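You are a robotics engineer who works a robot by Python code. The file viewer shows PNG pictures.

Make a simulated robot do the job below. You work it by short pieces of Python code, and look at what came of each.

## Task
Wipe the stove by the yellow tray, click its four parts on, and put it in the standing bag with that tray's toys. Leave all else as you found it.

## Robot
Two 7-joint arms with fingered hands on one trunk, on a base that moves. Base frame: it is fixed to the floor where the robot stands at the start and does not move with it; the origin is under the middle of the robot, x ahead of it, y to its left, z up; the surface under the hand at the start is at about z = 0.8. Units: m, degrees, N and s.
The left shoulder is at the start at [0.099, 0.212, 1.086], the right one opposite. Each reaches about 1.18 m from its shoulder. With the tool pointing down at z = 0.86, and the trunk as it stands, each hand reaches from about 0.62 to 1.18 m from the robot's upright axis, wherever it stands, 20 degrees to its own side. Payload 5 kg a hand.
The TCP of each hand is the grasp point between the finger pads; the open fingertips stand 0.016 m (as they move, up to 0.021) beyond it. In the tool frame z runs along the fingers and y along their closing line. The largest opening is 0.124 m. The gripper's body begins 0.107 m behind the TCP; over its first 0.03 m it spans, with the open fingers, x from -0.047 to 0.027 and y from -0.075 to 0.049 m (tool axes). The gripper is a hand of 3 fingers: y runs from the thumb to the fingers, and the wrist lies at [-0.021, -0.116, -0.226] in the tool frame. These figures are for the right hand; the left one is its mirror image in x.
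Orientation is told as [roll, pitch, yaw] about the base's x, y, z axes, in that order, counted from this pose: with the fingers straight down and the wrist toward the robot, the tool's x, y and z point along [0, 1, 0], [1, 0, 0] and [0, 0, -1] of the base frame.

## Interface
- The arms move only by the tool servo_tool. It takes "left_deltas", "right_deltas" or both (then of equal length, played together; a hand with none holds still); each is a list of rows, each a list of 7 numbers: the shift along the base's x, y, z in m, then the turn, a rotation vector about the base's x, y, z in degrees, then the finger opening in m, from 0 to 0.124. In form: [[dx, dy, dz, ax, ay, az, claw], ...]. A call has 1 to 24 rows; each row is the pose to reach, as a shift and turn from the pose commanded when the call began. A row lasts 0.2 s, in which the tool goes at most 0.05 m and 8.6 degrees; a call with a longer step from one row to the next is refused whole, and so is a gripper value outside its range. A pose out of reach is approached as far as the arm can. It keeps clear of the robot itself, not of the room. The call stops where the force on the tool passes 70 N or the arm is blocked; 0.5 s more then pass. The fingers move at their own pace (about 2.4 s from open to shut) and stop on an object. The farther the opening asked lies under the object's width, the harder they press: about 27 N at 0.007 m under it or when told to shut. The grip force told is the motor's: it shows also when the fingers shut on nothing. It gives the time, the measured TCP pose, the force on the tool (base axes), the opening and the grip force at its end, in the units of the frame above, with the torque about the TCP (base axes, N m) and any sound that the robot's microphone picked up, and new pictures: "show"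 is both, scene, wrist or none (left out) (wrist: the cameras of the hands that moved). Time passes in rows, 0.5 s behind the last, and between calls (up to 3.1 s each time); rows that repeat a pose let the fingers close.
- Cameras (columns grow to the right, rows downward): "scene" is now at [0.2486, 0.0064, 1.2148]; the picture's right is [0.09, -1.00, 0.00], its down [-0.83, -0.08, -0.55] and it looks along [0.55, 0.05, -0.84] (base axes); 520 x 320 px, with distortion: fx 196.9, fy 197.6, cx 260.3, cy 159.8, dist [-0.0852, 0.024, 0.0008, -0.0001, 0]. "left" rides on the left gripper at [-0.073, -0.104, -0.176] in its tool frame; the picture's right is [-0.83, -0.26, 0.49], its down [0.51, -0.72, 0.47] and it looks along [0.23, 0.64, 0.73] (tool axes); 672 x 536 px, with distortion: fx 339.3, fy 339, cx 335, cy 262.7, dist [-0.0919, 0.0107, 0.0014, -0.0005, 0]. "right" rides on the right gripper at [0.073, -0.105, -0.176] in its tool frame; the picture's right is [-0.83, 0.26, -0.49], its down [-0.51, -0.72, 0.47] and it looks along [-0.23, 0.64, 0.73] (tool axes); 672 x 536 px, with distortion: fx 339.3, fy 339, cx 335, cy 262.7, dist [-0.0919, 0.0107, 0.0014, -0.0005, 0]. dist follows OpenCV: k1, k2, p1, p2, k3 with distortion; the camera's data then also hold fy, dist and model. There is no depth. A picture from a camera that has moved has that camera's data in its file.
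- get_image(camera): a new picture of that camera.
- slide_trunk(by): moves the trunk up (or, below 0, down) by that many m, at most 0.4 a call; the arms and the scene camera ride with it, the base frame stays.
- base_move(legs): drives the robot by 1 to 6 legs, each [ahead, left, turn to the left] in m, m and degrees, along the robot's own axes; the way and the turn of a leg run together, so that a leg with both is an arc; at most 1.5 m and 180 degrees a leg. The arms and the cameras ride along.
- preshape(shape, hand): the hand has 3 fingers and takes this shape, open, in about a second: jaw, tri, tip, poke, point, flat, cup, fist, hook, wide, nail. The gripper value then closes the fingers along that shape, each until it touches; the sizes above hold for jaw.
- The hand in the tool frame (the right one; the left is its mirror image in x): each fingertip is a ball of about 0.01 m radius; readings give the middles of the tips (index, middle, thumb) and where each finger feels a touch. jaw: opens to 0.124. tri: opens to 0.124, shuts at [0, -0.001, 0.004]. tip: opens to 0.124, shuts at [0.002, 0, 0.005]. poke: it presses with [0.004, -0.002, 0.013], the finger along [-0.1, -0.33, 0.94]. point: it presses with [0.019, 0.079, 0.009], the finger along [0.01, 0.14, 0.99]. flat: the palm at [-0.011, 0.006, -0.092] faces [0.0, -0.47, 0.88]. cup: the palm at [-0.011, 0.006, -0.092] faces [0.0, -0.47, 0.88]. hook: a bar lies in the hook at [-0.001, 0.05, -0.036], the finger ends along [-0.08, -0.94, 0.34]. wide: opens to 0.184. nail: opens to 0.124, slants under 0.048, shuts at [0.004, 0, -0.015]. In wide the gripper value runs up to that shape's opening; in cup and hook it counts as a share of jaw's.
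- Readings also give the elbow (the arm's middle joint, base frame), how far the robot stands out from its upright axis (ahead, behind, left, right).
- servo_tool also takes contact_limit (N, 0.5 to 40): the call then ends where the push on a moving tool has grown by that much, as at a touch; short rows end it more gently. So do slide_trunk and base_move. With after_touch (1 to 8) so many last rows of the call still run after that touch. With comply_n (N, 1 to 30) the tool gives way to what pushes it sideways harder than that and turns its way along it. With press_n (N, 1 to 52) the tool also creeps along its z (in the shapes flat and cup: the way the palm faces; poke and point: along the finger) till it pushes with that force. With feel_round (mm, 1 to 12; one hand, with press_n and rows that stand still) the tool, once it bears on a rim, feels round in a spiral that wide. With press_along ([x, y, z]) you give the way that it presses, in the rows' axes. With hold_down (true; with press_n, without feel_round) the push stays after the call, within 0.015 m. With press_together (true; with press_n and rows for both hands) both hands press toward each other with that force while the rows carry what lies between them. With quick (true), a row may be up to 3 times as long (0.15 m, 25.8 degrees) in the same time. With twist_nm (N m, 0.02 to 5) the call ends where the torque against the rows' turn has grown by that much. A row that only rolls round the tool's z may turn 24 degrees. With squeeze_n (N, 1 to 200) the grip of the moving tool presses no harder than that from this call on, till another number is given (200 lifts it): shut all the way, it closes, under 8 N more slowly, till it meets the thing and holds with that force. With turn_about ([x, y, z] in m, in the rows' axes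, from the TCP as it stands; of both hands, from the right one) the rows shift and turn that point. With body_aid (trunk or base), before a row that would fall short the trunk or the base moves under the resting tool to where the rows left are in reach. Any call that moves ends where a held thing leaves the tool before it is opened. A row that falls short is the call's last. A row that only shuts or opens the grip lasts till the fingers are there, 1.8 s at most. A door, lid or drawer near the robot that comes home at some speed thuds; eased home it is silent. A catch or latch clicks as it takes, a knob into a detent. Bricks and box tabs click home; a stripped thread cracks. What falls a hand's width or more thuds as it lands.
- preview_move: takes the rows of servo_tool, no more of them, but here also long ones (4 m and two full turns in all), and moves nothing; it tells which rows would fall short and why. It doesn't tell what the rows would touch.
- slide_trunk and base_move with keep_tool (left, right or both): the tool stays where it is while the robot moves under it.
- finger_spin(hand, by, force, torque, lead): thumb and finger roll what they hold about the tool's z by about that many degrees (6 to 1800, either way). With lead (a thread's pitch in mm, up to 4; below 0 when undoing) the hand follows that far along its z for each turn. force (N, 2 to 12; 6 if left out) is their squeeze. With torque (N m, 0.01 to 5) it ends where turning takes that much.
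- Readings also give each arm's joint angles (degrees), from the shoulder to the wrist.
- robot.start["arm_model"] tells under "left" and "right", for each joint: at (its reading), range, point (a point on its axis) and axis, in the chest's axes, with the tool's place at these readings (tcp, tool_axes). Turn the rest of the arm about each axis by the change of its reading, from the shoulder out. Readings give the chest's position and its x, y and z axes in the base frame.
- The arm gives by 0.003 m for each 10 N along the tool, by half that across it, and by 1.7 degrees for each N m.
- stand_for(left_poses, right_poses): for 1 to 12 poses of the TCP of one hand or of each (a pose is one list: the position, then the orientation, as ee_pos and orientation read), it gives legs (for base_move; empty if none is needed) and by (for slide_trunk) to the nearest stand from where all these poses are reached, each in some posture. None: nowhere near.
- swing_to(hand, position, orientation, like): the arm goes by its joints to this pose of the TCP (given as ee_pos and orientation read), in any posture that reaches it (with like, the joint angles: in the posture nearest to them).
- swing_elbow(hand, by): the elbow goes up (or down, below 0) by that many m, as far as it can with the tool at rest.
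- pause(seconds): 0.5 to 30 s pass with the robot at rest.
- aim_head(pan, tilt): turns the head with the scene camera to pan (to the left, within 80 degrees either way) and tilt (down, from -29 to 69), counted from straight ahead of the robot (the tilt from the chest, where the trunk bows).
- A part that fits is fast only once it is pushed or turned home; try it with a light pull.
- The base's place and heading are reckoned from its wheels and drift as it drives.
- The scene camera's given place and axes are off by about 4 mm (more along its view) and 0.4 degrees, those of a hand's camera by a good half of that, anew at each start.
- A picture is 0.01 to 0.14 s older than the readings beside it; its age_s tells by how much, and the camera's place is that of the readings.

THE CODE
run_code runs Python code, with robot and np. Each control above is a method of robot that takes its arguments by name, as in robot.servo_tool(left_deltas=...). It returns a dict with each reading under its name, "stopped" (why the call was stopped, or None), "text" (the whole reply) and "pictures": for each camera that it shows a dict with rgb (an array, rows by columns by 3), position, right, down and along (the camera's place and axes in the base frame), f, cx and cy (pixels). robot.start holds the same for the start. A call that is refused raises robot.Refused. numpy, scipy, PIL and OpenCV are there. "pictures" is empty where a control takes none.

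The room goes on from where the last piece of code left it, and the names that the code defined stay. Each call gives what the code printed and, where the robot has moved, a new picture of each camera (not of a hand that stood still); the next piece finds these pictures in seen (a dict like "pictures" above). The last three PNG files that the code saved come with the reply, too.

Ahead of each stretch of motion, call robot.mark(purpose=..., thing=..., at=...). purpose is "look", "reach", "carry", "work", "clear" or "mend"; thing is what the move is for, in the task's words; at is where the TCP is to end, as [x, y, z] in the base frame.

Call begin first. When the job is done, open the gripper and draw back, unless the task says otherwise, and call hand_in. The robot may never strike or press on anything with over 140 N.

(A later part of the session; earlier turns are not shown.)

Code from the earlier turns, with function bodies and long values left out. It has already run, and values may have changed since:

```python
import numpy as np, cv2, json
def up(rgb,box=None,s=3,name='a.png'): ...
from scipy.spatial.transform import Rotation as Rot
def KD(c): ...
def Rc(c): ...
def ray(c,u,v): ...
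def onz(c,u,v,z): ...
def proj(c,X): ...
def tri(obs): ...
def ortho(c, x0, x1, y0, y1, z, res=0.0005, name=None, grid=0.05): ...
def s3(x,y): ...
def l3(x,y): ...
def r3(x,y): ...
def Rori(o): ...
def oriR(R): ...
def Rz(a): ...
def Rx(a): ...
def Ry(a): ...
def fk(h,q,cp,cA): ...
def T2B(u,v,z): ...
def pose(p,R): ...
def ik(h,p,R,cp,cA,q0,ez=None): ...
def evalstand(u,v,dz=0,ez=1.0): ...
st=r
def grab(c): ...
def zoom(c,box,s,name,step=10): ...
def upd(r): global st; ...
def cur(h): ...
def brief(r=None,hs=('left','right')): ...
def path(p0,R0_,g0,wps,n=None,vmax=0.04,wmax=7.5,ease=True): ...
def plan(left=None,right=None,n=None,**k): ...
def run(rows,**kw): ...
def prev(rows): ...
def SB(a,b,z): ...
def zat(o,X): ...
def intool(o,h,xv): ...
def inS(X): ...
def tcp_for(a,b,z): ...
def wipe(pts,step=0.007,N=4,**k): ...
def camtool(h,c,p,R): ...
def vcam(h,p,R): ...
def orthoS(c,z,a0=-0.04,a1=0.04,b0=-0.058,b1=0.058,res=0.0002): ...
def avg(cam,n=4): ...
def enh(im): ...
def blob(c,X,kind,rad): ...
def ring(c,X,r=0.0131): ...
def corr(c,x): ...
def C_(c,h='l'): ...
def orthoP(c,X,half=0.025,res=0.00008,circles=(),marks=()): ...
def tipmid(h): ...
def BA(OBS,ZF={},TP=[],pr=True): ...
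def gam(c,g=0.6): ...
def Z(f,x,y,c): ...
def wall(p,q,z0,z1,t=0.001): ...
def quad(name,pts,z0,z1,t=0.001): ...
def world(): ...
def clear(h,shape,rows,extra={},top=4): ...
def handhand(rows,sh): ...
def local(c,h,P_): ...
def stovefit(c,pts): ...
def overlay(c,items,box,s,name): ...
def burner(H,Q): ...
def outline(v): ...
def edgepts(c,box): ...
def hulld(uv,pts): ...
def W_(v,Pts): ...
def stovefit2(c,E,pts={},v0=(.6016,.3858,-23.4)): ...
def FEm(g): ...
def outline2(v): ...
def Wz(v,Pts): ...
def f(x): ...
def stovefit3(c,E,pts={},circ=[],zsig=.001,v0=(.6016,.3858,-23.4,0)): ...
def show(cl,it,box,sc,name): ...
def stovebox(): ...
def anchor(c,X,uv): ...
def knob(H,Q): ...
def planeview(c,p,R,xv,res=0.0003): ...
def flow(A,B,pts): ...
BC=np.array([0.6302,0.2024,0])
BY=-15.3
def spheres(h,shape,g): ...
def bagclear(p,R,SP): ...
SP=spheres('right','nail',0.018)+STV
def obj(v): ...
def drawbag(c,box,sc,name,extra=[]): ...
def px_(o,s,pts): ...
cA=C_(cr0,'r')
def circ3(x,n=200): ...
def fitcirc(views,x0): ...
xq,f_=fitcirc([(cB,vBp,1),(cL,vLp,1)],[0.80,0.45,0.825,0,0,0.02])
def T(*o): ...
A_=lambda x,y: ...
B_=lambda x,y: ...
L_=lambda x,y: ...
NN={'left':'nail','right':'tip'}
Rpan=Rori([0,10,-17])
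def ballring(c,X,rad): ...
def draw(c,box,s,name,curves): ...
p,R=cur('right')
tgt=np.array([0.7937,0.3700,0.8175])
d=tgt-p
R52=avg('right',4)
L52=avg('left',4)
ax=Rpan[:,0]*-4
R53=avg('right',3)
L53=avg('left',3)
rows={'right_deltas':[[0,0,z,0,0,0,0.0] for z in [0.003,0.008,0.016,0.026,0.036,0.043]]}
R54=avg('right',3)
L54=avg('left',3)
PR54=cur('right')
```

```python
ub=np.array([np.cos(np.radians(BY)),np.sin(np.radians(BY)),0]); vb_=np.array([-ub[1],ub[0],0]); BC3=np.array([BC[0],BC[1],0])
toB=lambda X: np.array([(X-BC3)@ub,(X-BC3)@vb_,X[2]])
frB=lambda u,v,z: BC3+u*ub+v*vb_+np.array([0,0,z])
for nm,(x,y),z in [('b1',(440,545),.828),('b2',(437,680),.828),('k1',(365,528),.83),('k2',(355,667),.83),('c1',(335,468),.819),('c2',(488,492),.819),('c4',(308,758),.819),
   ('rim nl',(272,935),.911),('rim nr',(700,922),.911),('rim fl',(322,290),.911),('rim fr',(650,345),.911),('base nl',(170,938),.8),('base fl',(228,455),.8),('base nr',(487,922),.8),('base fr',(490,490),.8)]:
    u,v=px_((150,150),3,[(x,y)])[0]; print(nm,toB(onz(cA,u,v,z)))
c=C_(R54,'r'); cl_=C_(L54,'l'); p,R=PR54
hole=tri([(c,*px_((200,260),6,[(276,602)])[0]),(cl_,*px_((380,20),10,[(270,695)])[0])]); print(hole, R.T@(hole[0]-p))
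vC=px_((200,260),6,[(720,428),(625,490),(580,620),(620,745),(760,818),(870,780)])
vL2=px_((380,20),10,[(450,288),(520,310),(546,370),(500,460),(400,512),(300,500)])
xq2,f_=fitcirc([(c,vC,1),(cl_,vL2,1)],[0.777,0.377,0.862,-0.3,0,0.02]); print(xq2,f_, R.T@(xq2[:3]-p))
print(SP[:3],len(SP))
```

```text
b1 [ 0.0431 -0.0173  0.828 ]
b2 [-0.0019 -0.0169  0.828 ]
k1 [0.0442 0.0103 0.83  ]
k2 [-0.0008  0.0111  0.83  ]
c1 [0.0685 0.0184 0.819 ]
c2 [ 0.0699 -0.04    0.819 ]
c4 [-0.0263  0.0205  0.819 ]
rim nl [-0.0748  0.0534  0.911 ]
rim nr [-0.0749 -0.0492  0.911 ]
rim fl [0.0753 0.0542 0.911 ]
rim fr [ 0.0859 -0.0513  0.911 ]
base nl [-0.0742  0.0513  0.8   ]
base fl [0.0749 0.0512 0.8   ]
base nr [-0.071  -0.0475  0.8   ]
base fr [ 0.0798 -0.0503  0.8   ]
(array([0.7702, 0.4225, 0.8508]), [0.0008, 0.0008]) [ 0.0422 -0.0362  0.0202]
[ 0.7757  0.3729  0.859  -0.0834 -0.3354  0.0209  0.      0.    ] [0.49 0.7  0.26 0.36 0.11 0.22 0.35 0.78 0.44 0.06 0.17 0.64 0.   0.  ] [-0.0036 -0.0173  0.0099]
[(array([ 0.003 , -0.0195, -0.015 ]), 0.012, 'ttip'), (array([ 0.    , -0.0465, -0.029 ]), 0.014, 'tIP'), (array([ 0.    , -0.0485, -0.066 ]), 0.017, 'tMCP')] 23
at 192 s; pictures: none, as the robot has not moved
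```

```python
def bagd(p,R,S):
    out=[]
    for q,rad,nm in S:
        b=toB(p+R@q); du=0.075-abs(b[0]); dv=0.051-abs(b[1]-0.0015)
        h=min(du,dv) if (du>0 and dv>0) else -np.hypot(min(du,0),min(dv,0))
        dz=max(b[2]-0.912,0)
        d=np.hypot(h,dz) if (h>0 or dz>0) else h
        out.append((d-rad,nm))
    return sorted(out)
def stoved(p,R,S,top=0.821):
    out=[]
    for q,rad,nm in S:
        b=toB(p+R@q)
        d=np.linalg.norm([max(-0.027-b[0],b[0]-0.07,0),max(-0.04-b[1],b[1]-0.02,0),max(b[2]-top,0)])
        for (u,v,r_) in [(0.043,-0.017,.014),(-0.002,-0.017,.014),(0.044,.0103,.006),(-0.001,.011,.006)]:
            d=min(d,np.hypot(max(np.hypot(b[0]-u,b[1]-v)-r_,0),max(b[2]-0.831,0)))
        out.append((min(d,b[2]-0.802)-rad,nm))
    return sorted(out)
PAN=[(R.T@(X-p),0.001,'panrim') for X in circ3(xq2,13)]+[(R.T@(X-p)+[0,0,0.009],0.001,'panbot') for X in circ3(np.r_[xq2[:5],0.014],9)]+[(np.array([0.0425,-0.0365,0.0205]),0.005,'handle')]
HS=spheres('right','tip',0.012)
def mkR(yaw,pitch,roll=0): return Rori([0,0,0])*0+Rot.from_euler('z',yaw,degrees=True).as_matrix()@Rot.from_euler('y',pitch,degrees=True).as_matrix()@Rot.from_euler('x',roll,degrees=True).as_matrix()@Rori([0,0,0])
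print(np.abs(mkR(-17,10)-Rpan).max())
for pitch in [0,6,12,18,24]:
    best=None
    for yaw in range(-45,-5,5):
        Rr_=mkR(yaw,pitch)
        for u in np.arange(-0.04,0.0,0.002):
            for v in np.arange(-0.022,0.012,0.002):
                pp=frB(u,v,0.836)
                cl1=bagd(pp,Rr_,HS+PAN)[0]
                pc=toB(pp+Rr_@np.array([-0.0036,-0.0173,0.0099]))
                sc=min(cl1[0],0.008)-0.15*abs(pc[0]+0.049)
                if best is None or sc>best[0]: best=(sc,yaw,u,v,cl1,pc,stoved(pp,Rr_,HS+PAN)[:2])
    print(pitch,best)
```

```text
1.1102230246251565e-16
0 (np.float64(0.003880520813453037), -20, np.float64(-0.003999999999999969), np.float64(-0.007999999999999986), (np.float64(0.008349831026120058), 'mPIP'), array([-0.0215, -0.0102,  0.8261]), [(np.float64(-0.0072433036027794795), 'itip'), (np.float64(-0.004779441564365616), 'ttip')])
6 (np.float64(0.005125085265964597), -20, np.float64(-0.011999999999999976), np.float64(-0.0059999999999999845), (np.float64(0.007904029525091262), 'tMCP'), array([-0.0305, -0.0081,  0.828 ]), [(np.float64(-0.011392972146270962), 'itip'), (np.float64(-0.0005062653515806028), 'panbot')])
12 (np.float64(0.006194175437753895), -15, np.float64(-0.01799999999999998), np.float64(-0.0059999999999999845), (np.float64(0.0087085083118752), 'mMCP'), array([-0.037 , -0.0097,  0.8299]), [(np.float64(-0.0114020944210689), 'itip'), (np.float64(0.0020144547291162116), 'panbot')])
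18 (np.float64(0.006574014354990889), -15, np.float64(-0.019999999999999983), np.float64(-0.003999999999999983), (np.float64(0.00840517425381936), 'mMCP'), array([-0.0395, -0.0077,  0.8319]), [(np.float64(-0.009034978921510872), 'itip'), (np.float64(0.0002741728431206805), 'iDIP')])
24 (np.float64(0.006161259793420197), -15, np.float64(-0.019999999999999983), np.float64(-0.003999999999999983), (np.float64(0.007539473612165254), 'mMCP'), array([-0.0398, -0.0077,  0.834 ]), [(np.float64(-0.008792652123601046), 'itip'), (np.float64(-0.0020739911154656204), 'iDIP')])
at 192 s; pictures: none, as the robot has not moved
```

```python
Rin=mkR(-24,14); pin=frB(-0.022,-0.005,0.842)
print(bagd(pin,Rin,HS+PAN)[:5], stoved(pin,Rin,HS+PAN)[:3])
p,R=cur('right')
rows=plan(right=[(np.array([0.765,0.345,0.925]),mkR(-18,8),0.0),(np.array([0.69,0.275,0.962]),mkR(-21,11),0.0),(np.r_[pin[:2],0.948],Rin,0.0)],vmax=0.032)
def sweep(rows,S,h='right'):
    p,R=cur(h); o=[]
    for r_ in rows[h+'_deltas']:
        pp=p+r_[:3]; Rr_=Rot.from_rotvec(r_[3:6],degrees=True).as_matrix()@R
        d=[]
        for q,rad,nm in S:
            b=toB(pp+Rr_@q); du=0.075-abs(b[0]); dv=0.051-abs(b[1]-0.0015)
            h_=min(du,dv) if (du>0 and dv>0) else np.hypot(min(du,0),min(dv,0))
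            d.append((round(float(np.hypot(h_,max(b[2]-0.912,0))-rad),4),nm))
        o.append(min(d))
    return o
print(sweep(rows,HS+PAN)); prev(rows)
r=run(rows)
brief(hs=('right',))
R55=avg('right',3); PR55=cur('right')
c=C_(R55,'r')
rimB=np.array([frB(u,v+0.0015,0.911) for u,v in [(-.075,-.051),(-.075,.051),(.075,.051),(.075,-.051),(-.075,-.051)]])
def dens(P_,n=10): return np.vstack([np.linspace(P_[i],P_[i+1],n) for i in range(len(P_)-1)])
baseB=rimB.copy(); baseB[:,2]=0.8
p,R=PR55
draw(c,(150,180,480,520),3,'r.png',[(dens(rimB),'red'),(dens(baseB),'blue')]+[(p+R@q,'white') for q,_,_ in PAN])
```

```text
[(np.float64(0.004381825019646413), 'handle'), (np.float64(0.005116536784955203), 'mMCP'), (np.float64(0.008133183761560548), 'mPIP'), (np.float64(0.00875858331595207), 'tMCP'), (np.float64(0.012266513455720829), 'panrim')] [(np.float64(-0.00837289418249847), 'itip'), (np.float64(0.006082058165464869), 'iDIP'), (np.float64(0.009205466960722747), 'panbot')]
[(0.1248, 'panrim'), (0.1123, 'panrim'), (0.0979, 'panrim'), (0.0818, 'panrim'), (0.0652, 'panrim'), (0.0515, 'panrim'), (0.0383, 'panbot'), (0.0316, 'panbot'), (0.0299, 'panbot'), (0.031, 'handle'), (0.023, 'handle'), (0.0216, 'handle')]
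12 rows: every row is in reach
right fingertips at the last pose, as now bent (base frame): [[0.617, 0.203, 0.939], [0.613, 0.186, 1.011], [0.598, 0.207, 0.945]]
t 194.9 stopped: None
  right [0.6066, 0.204, 0.9467] [-0.1, 14.0, -24.0] F [0.1, 0.0, 0.7] T [0.02, 0.01, -0.01] op 0.0012 g 2.9 elb [0.2612, -0.1044, 1.0537]
  * right_touch : [[0.0024, 0.0014, 0.0056], None, [0.0016, -0.0013, 0.0062]]
  * right joints allow a turn about the tool's z of : [130.0, -210.0]
at 195 s; pictures: scene, right, r.png
```

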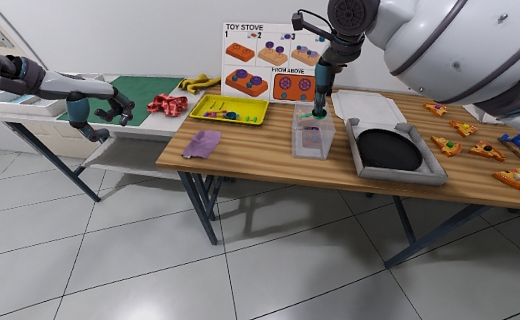

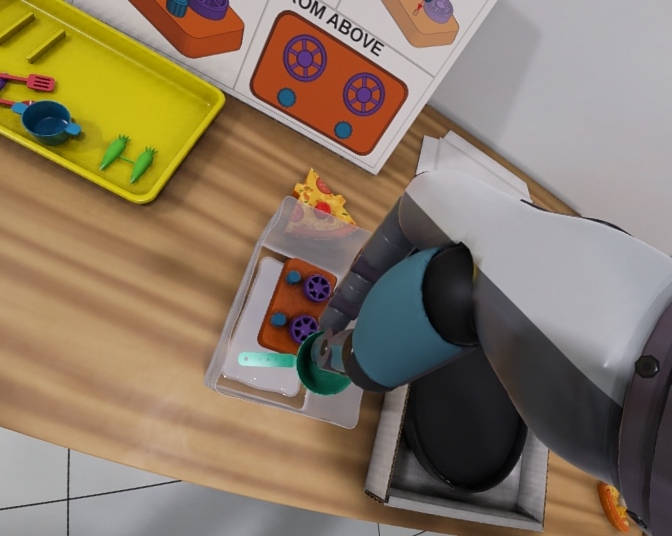

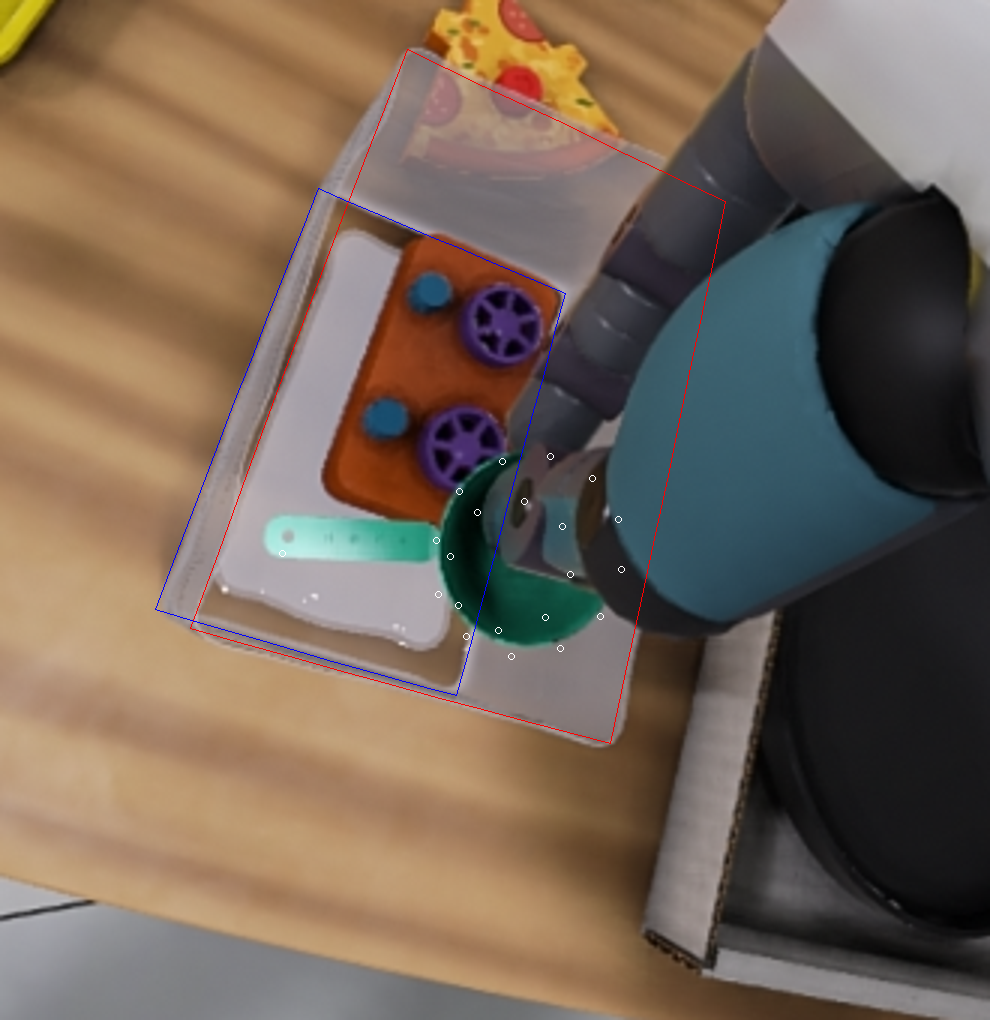

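```python
pin=frB(-0.022,-0.003,0.842)
rows=plan(right=[(np.r_[pin[:2],0.862],Rin,0.0)],n=6)
r=run(rows)
brief(hs=('right',))
p,R=cur('right')
rows={'right_deltas':[[0,0,-z,0,0,0,0.0] for z in [0.005,0.010,0.014,0.018,0.021]]}
r=run(rows,contact_limit=1.5)
brief(hs=('right',))
R56=avg('right',3); S56=avg('scene',3)
zoom(R56,(150,150,500,500),3,'r.png',step=50)
zoom(S56,(260,70,380,180),8,'s.png',step=20)
```

```text
t 196.6 stopped: None
  right [0.6097, 0.2044, 0.8607] [0.4, 13.9, -23.8] F [0.1, -0.1, -0.6] T [-0.02, -0.04, 0.03] op 0.0012 g 3.1 elb [0.245, -0.1068, 1.0122]
  * right_touch : [[0.0031, 0.0027, 0.006], None, [0.0022, -0.0027, 0.0059]]
  * right joints allow a turn about the tool's z of : [130.0, -220.0]
t 197.9 stopped: None
  right [0.6087, 0.2047, 0.84] [0.4, 13.9, -23.8] F [-0.5, 0.3, 0.6] T [0.0, -0.01, -0.01] op 0.0012 g 3.6 elb [0.2463, -0.1064, 1.0029]
  * right_touch : [[0.0021, 0.0017, 0.0057], None, [0.0023, -0.0024, 0.0061]]
  * right joints allow a turn about the tool's z of : [130.0, -220.0]
at 198 s; pictures: scene, right, r.png, s.png
```

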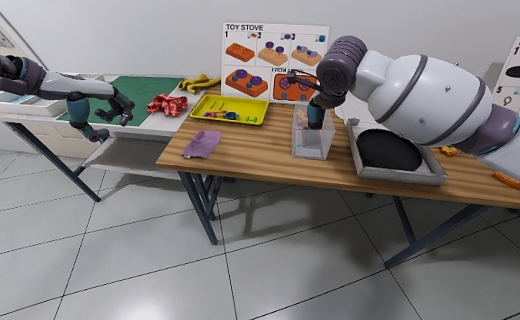

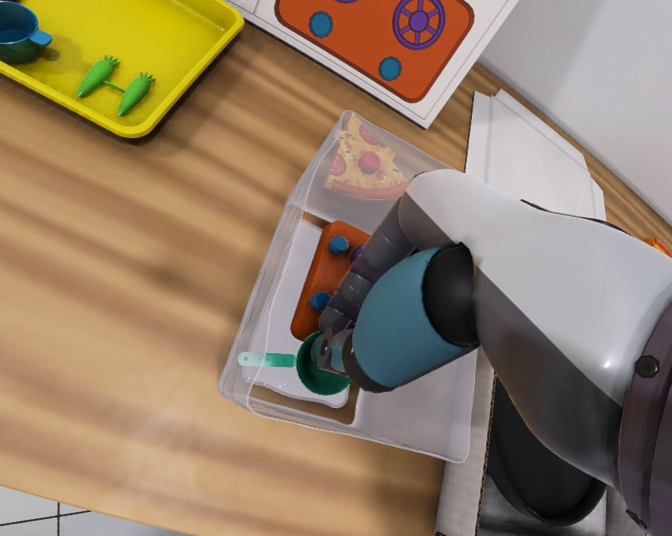

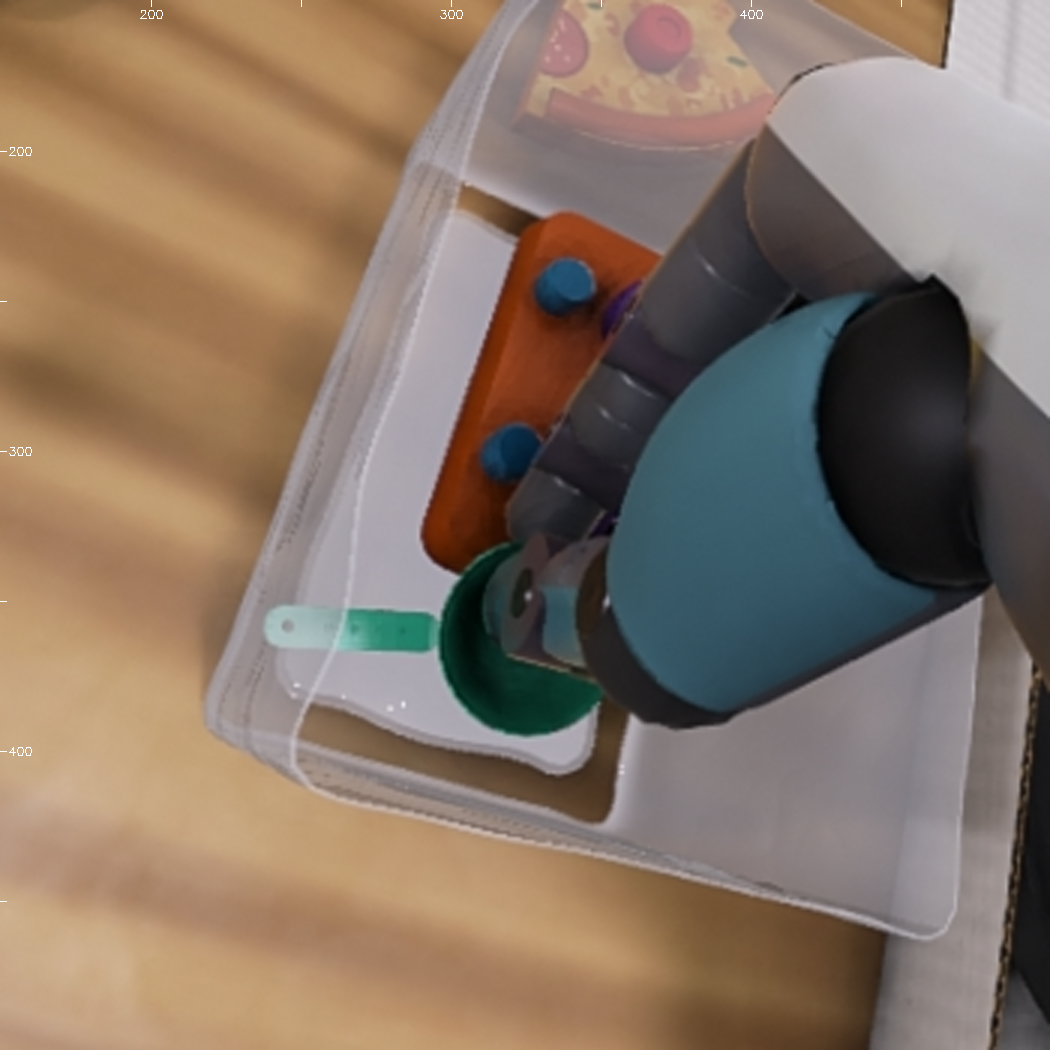

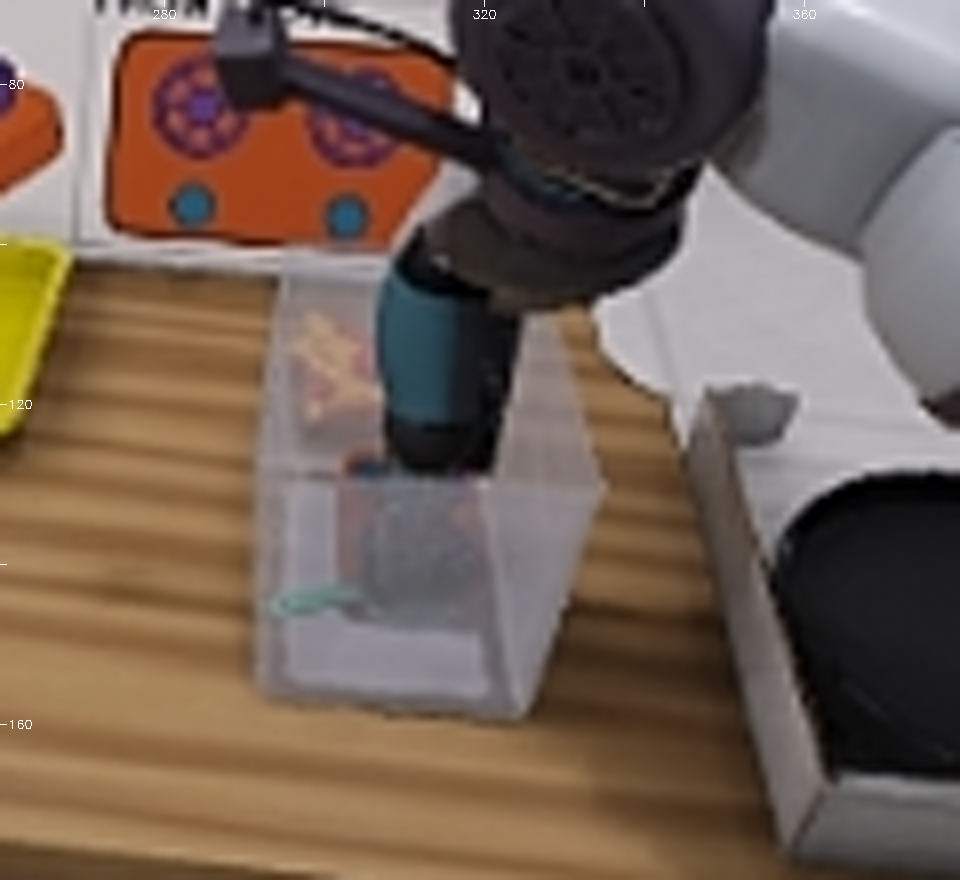

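```python
robot.mark(purpose="clear",thing="toy frying pan in the standing bag",at=[0.609,0.205,0.95])
rows={'right_deltas':[[0,0,0,0,0,0,0.010]]*2+[[0,0,z,0,0,0,0.010] for z in [0.004,0.012,0.026,0.046,0.068,0.088,0.102,0.110]]}
r=run(rows)
brief(hs=('right',))
R57=avg('right',4); PR57=cur('right'); L57=avg('left',4)
zoom(R57,(170,170,420,440),4,'r.png',step=20)
z57=zoom(R57,(60,100,200,220),8,'r2.png',step=20)
zoom(L57,(300,40,500,220),6,'l.png',step=20)
```

```text
t 201.1 stopped: None
  right [0.6095, 0.2039, 0.9509] [0.4, 13.8, -23.8] F [-0.6, 0.1, 0.7] T [0.04, -0.02, -0.03] op 0.0091 g 0.1 elb [0.2596, -0.0996, 1.0553]
  * right joints allow a turn about the tool's z of : [130.0, -210.0]
at 201 s; pictures: scene, right, r.png, r2.png, l.png
```

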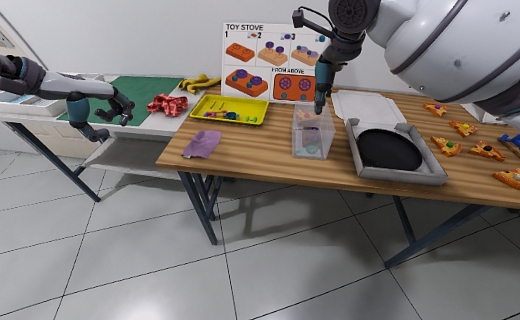

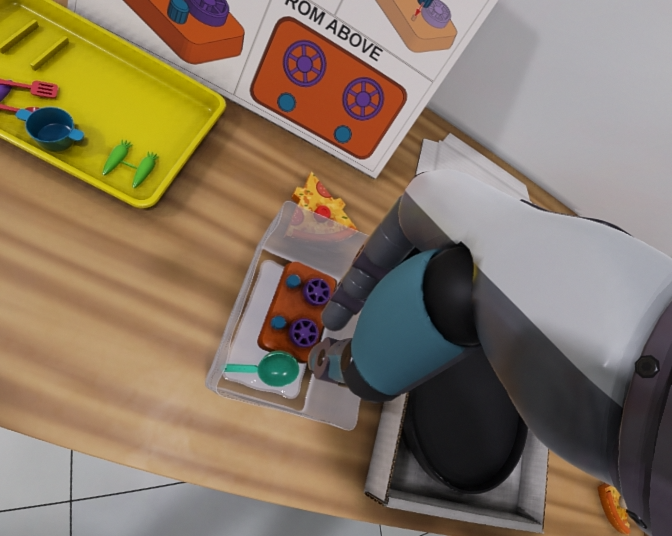

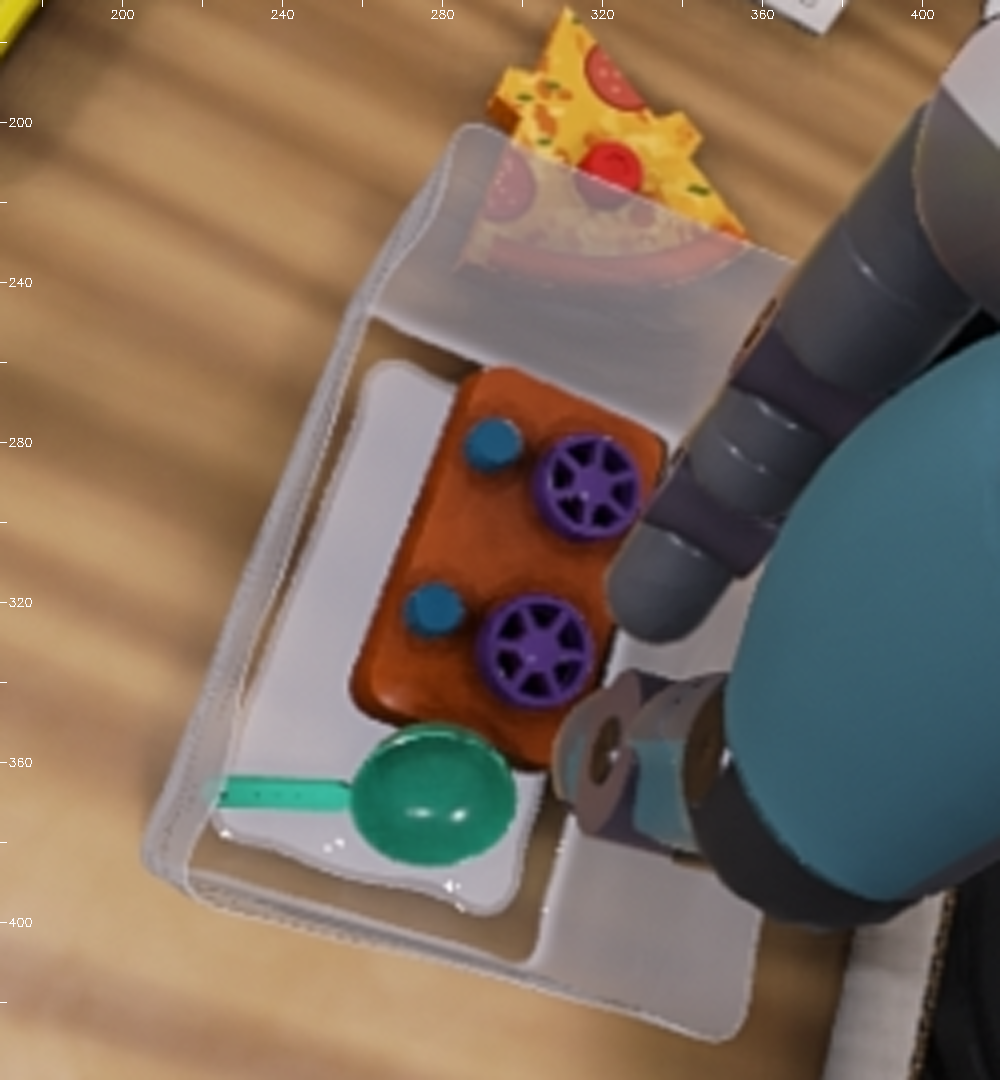

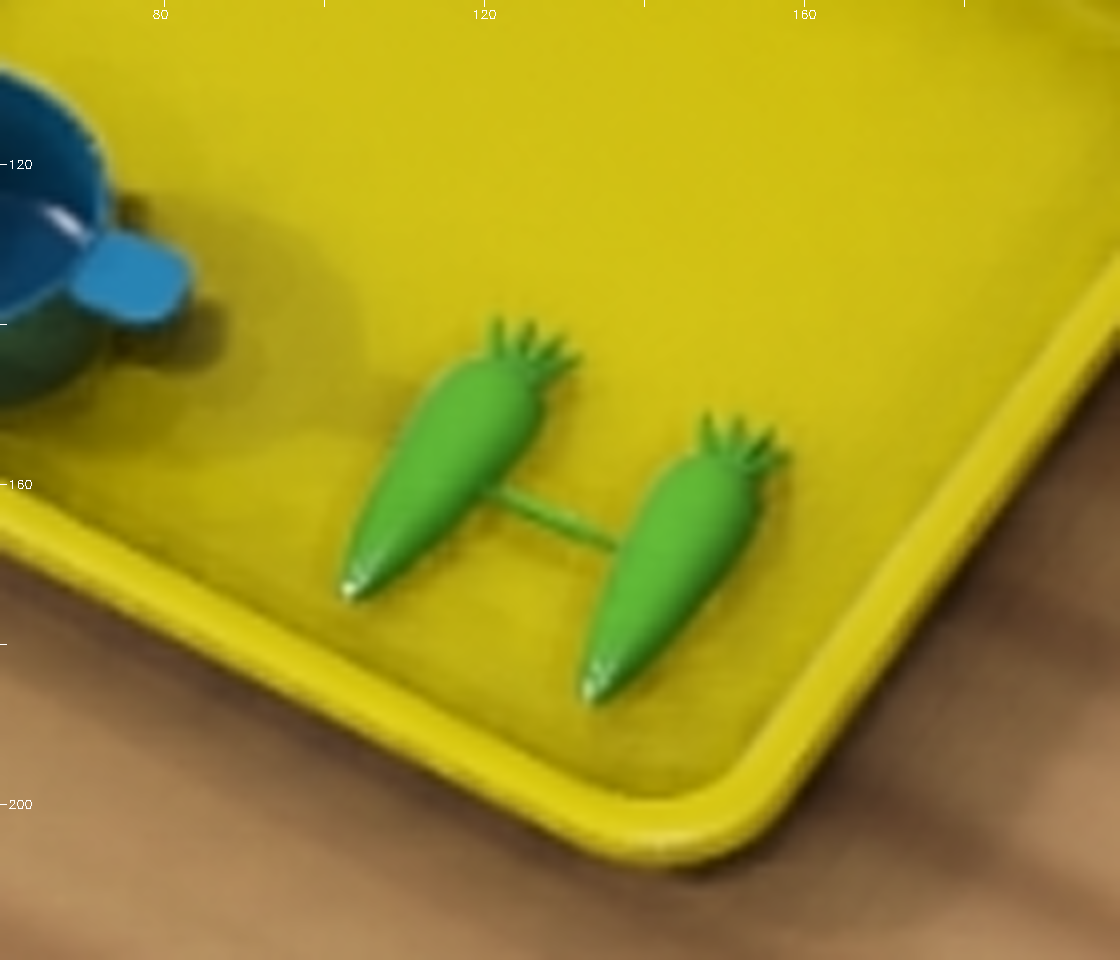

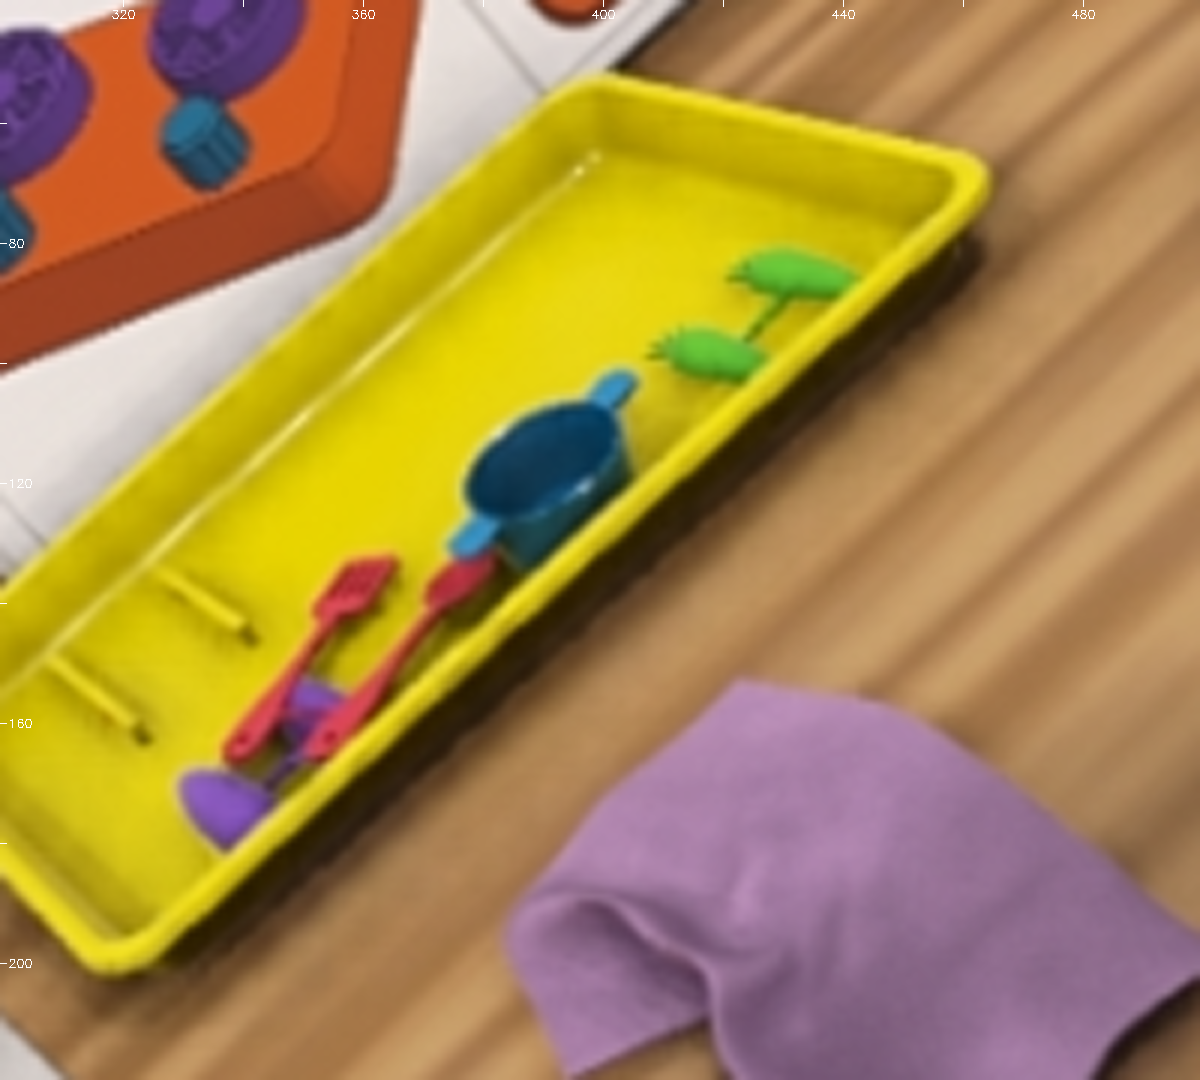

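```python
c7=C_(R57,'r'); c4=C_(R54,'r'); l7_=C_(L57,'l')
a7=lambda x,y:(c7,(60,100),8,x,y); a4=lambda x,y:(c4,(200,260),6,x,y); b7=lambda x,y:(l7_,(300,40),6,x,y)
print('tipL',T(a7(348,598),a4(414,738))); print('tipR',T(a7(590,700),a4(633,836)))
print('thickL',T(a7(485,410),a4(510,500)),T(a7(485,410),a4(510,500),b7(705,352)))
print('thickR',T(a7(705,505),b7(790,272)))
for nm,(x,y) in [('tipL',(348,598)),('tipR',(590,700)),('thL',(485,410)),('thR',(705,505)),('barL',(495,490)),('barR',(618,548))]:
    print(nm,onz(c7,*px_((60,100),8,[(x,y)])[0],0.809))
ortho(c7,0.72,0.86,0.30,0.48,0.809,res=0.0002,name='o.png',grid=0.02)
ortho(c7,0.72,0.86,0.30,0.48,0.821,res=0.0002,name='o2.png',grid=0.02)
```

```text
tipL (array([0.7665, 0.3936, 0.8041]), [0.0004, 0.0004])
tipR (array([0.7584, 0.3639, 0.804 ]), [0.0005, 0.0005])
thickL (array([0.7978, 0.3846, 0.8027]), [0.0005, 0.0005]) (array([0.7965, 0.3839, 0.8026]), [0.0016, 0.0013, 0.0026])
thickR (array([0.7871, 0.355 , 0.8034]), [0.0028, 0.0028])
tipL [0.7643 0.392  0.809 ]
tipR [0.7563 0.3627 0.809 ]
thL [0.7944 0.3828 0.809 ]
thR [0.787  0.3549 0.809 ]
barL [0.7832 0.3792 0.809 ]
barR [0.7783 0.3637 0.809 ]
at 201 s; pictures: o.png, o2.png
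```

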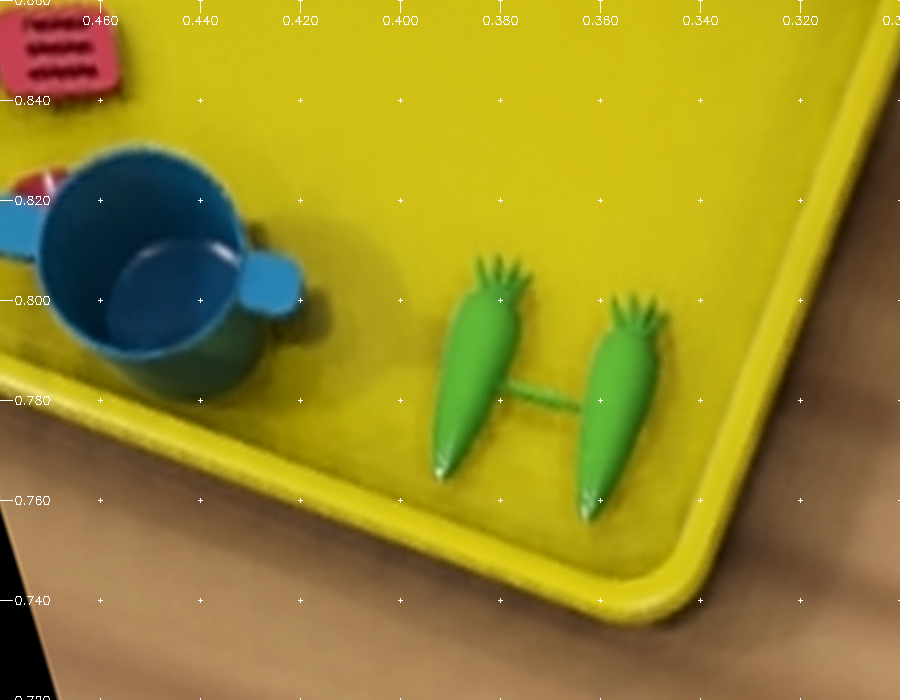

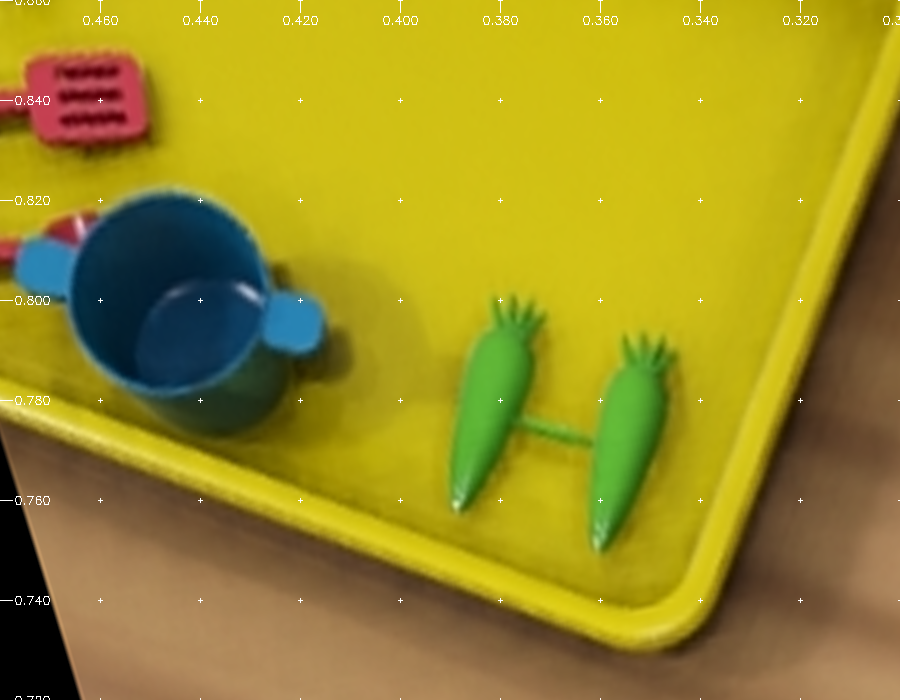

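```python
Rpot=mkR(-17,0); ppot=np.array([0.8163,0.4400,0.8235])
robot.mark(purpose="reach",thing="toy pot in the yellow tray",at=list(ppot))
rows=plan(right=[(np.array([0.70,0.31,0.955]),mkR(-21,8),0.014),(np.array([0.795,0.415,0.905]),mkR(-18,2),0.014),(ppot+[0,0,0.028],Rpot,0.014)],vmax=0.04)
print(sweep(rows,HS)); prev(rows); clear('right','tip',rows); handhand(rows,NN)
r=run(rows)
brief(hs=('right',)); print(st['right_fingertips'])
R58=avg('right',4); PR58=cur('right'); c=C_(R58,'r'); p,R=PR58
ft=np.array(st['right_fingertips'])
it_=p+R@ft[0]; tt_=p+R@ft[2]; dz=np.array([0,0,p[2]-ppot[2]])
draw(c,(240,270,400,420),7,'r.png',[(circ3(np.r_[xq[:3],0,0,xq[5]]),'white'),(ballring(c,it_,.009),'red'),(ballring(c,tt_,.01),'red'),(ballring(c,it_-dz,.009),'cyan'),(ballring(c,tt_-dz,.01),'cyan')])
```

```text
[(0.0391, 'itip'), (0.0237, 'itip'), (0.0346, 'itip'), (0.06, 'itip'), (0.0874, 'mPIP'), (0.1128, 'mPIP'), (0.1407, 'mPIP'), (0.1669, 'mPIP'), (0.1851, 'mDIP'), (0.1912, 'palm'), (0.1914, 'palm2')]
11 rows: every row is in reach
right fingertips at the last pose, as now bent (base frame): [[0.831, 0.438, 0.846], [0.808, 0.429, 0.908], [0.8, 0.445, 0.847]]
right clearance [('bag3', (0.0215, 'itip', 1)), ('tray3', (0.0283, 'ttip', 10)), ('bag0', (0.0434, 'ttip', 0)), ('bag2', (0.0471, 'itip', 2))]
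hand-hand (0.1504, 'iPIP', 'cam', 10)
t 203.8 stopped: None
  right [0.8159, 0.4389, 0.8519] [-0.4, 0.3, -17.3] F [-0.3, 0.7, 0.7] T [0.0, -0.01, 0.01] op 0.0125 g 0.0 elb [0.4083, 0.1244, 1.0322]
  * right joints allow a turn about the tool's z of : [80.0, -120.0]
[[0.0032, 0.0169, 0.0038], [-0.0132, -0.0034, -0.0573], [-0.0007, -0.0167, 0.0046]]
at 204 s; pictures: scene, right, r.png
```

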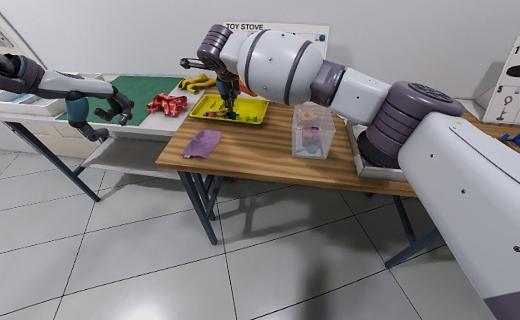

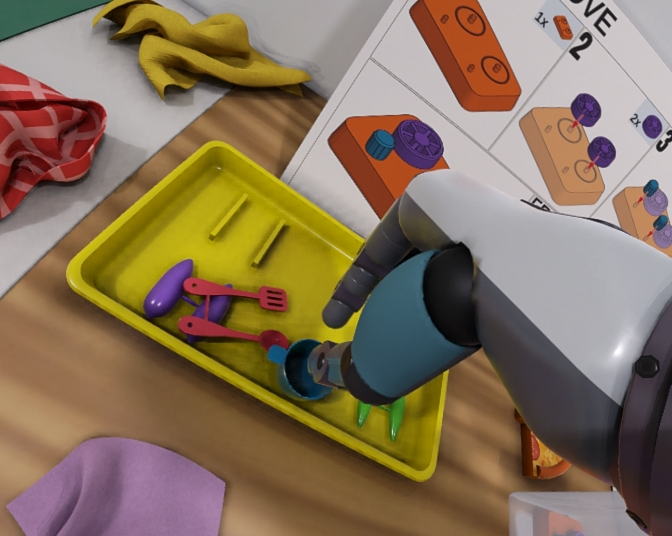

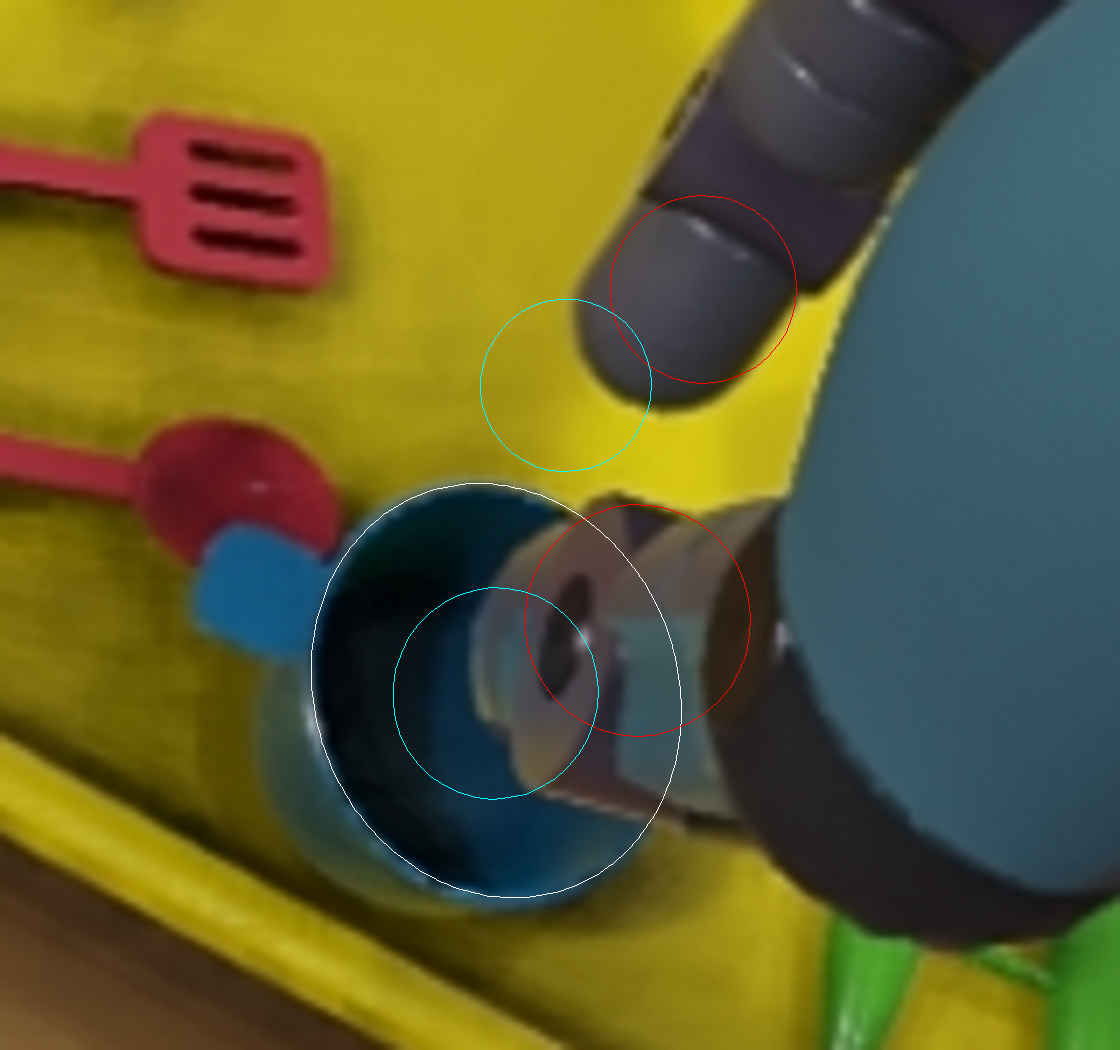

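```python
p,R=cur('right'); d=ppot+[0,0.0003,0]-p
rows={'right_deltas':[[d[0]*a,d[1]*a,d[2]*b,0,0,0,0.014] for a,b in [(.6,.18),(1,.36),(1,.54),(1,.72),(1,.88),(1,1)]]}
r=run(rows,contact_limit=2.0)
brief(hs=('right',))
if r['stopped'] is None:
    r=run({'right_deltas':[[0,0,0,0,0,0,0.0]]*2},squeeze_n=6)
    brief(hs=('right',)); print(st['right_fingertips'])
    if st.get('right_touch') and st['right_touch'][0] is not None and st['right_touch'][2] is not None:
        robot.mark(purpose="carry",thing="toy pot into the standing bag",at=[0.61,0.205,0.85])
        r=run({'right_deltas':[[0,0,z,0,0,0,0.0] for z in [0.003,0.009,0.018,0.029,0.039,0.046]]})
        brief(hs=('right',))
R59=avg('right',3); L59=avg('left',3); PR59=cur('right')
z59=zoom(R59,(140,240,400,440),5,'r.png',step=20)
zl59=zoom(L59,(320,40,460,180),8,'l.png',step=20)
```

```text
t 205.3 stopped: None
  right [0.8163, 0.4403, 0.8223] [-0.3, 0.3, -17.2] F [-0.9, -0.5, 0.2] T [0.0, 0.04, 0.0] op 0.0125 g 0.0 elb [0.4083, 0.124, 1.0136]
  * right joints allow a turn about the tool's z of : [80.0, -120.0]
t 206.8 stopped: None
  right [0.8154, 0.4413, 0.8222] [-0.3, 0.3, -17.2] F [-0.3, -0.5, -0.8] T [-0.01, -0.04, 0.01] op 0.0 g 5.7 elb [0.4071, 0.1259, 1.0145]
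  * left_mean force : [0.26, -0.02, 0.02]
  * right_mean force : [0.2, 0.07, 0.38]
  * right_touch : [[0.0009, 0.0022, 0.0047], None, [0.0011, -0.0015, 0.0049]]
  * right joints allow a turn about the tool's z of : [80.0, -120.0]
[[0.0031, 0.0091, 0.0048], [-0.0121, -0.0051, -0.0646], [-0.0003, -0.0088, 0.0041]]
t 208.5 stopped: None
  right [0.8154, 0.4417, 0.8695] [-0.3, 0.3, -17.2] F [0.4, -0.3, -0.6] T [0.02, 0.0, 0.02] op 0.0 g 5.5 elb [0.4116, 0.124, 1.0421]
  * right_touch : [[0.0012, 0.0027, 0.0055], None, [0.0009, -0.0013, 0.0054]]
  * right joints allow a turn about the tool's z of : [80.0, -120.0]
at 209 s; pictures: scene, right, r.png, l.png
```

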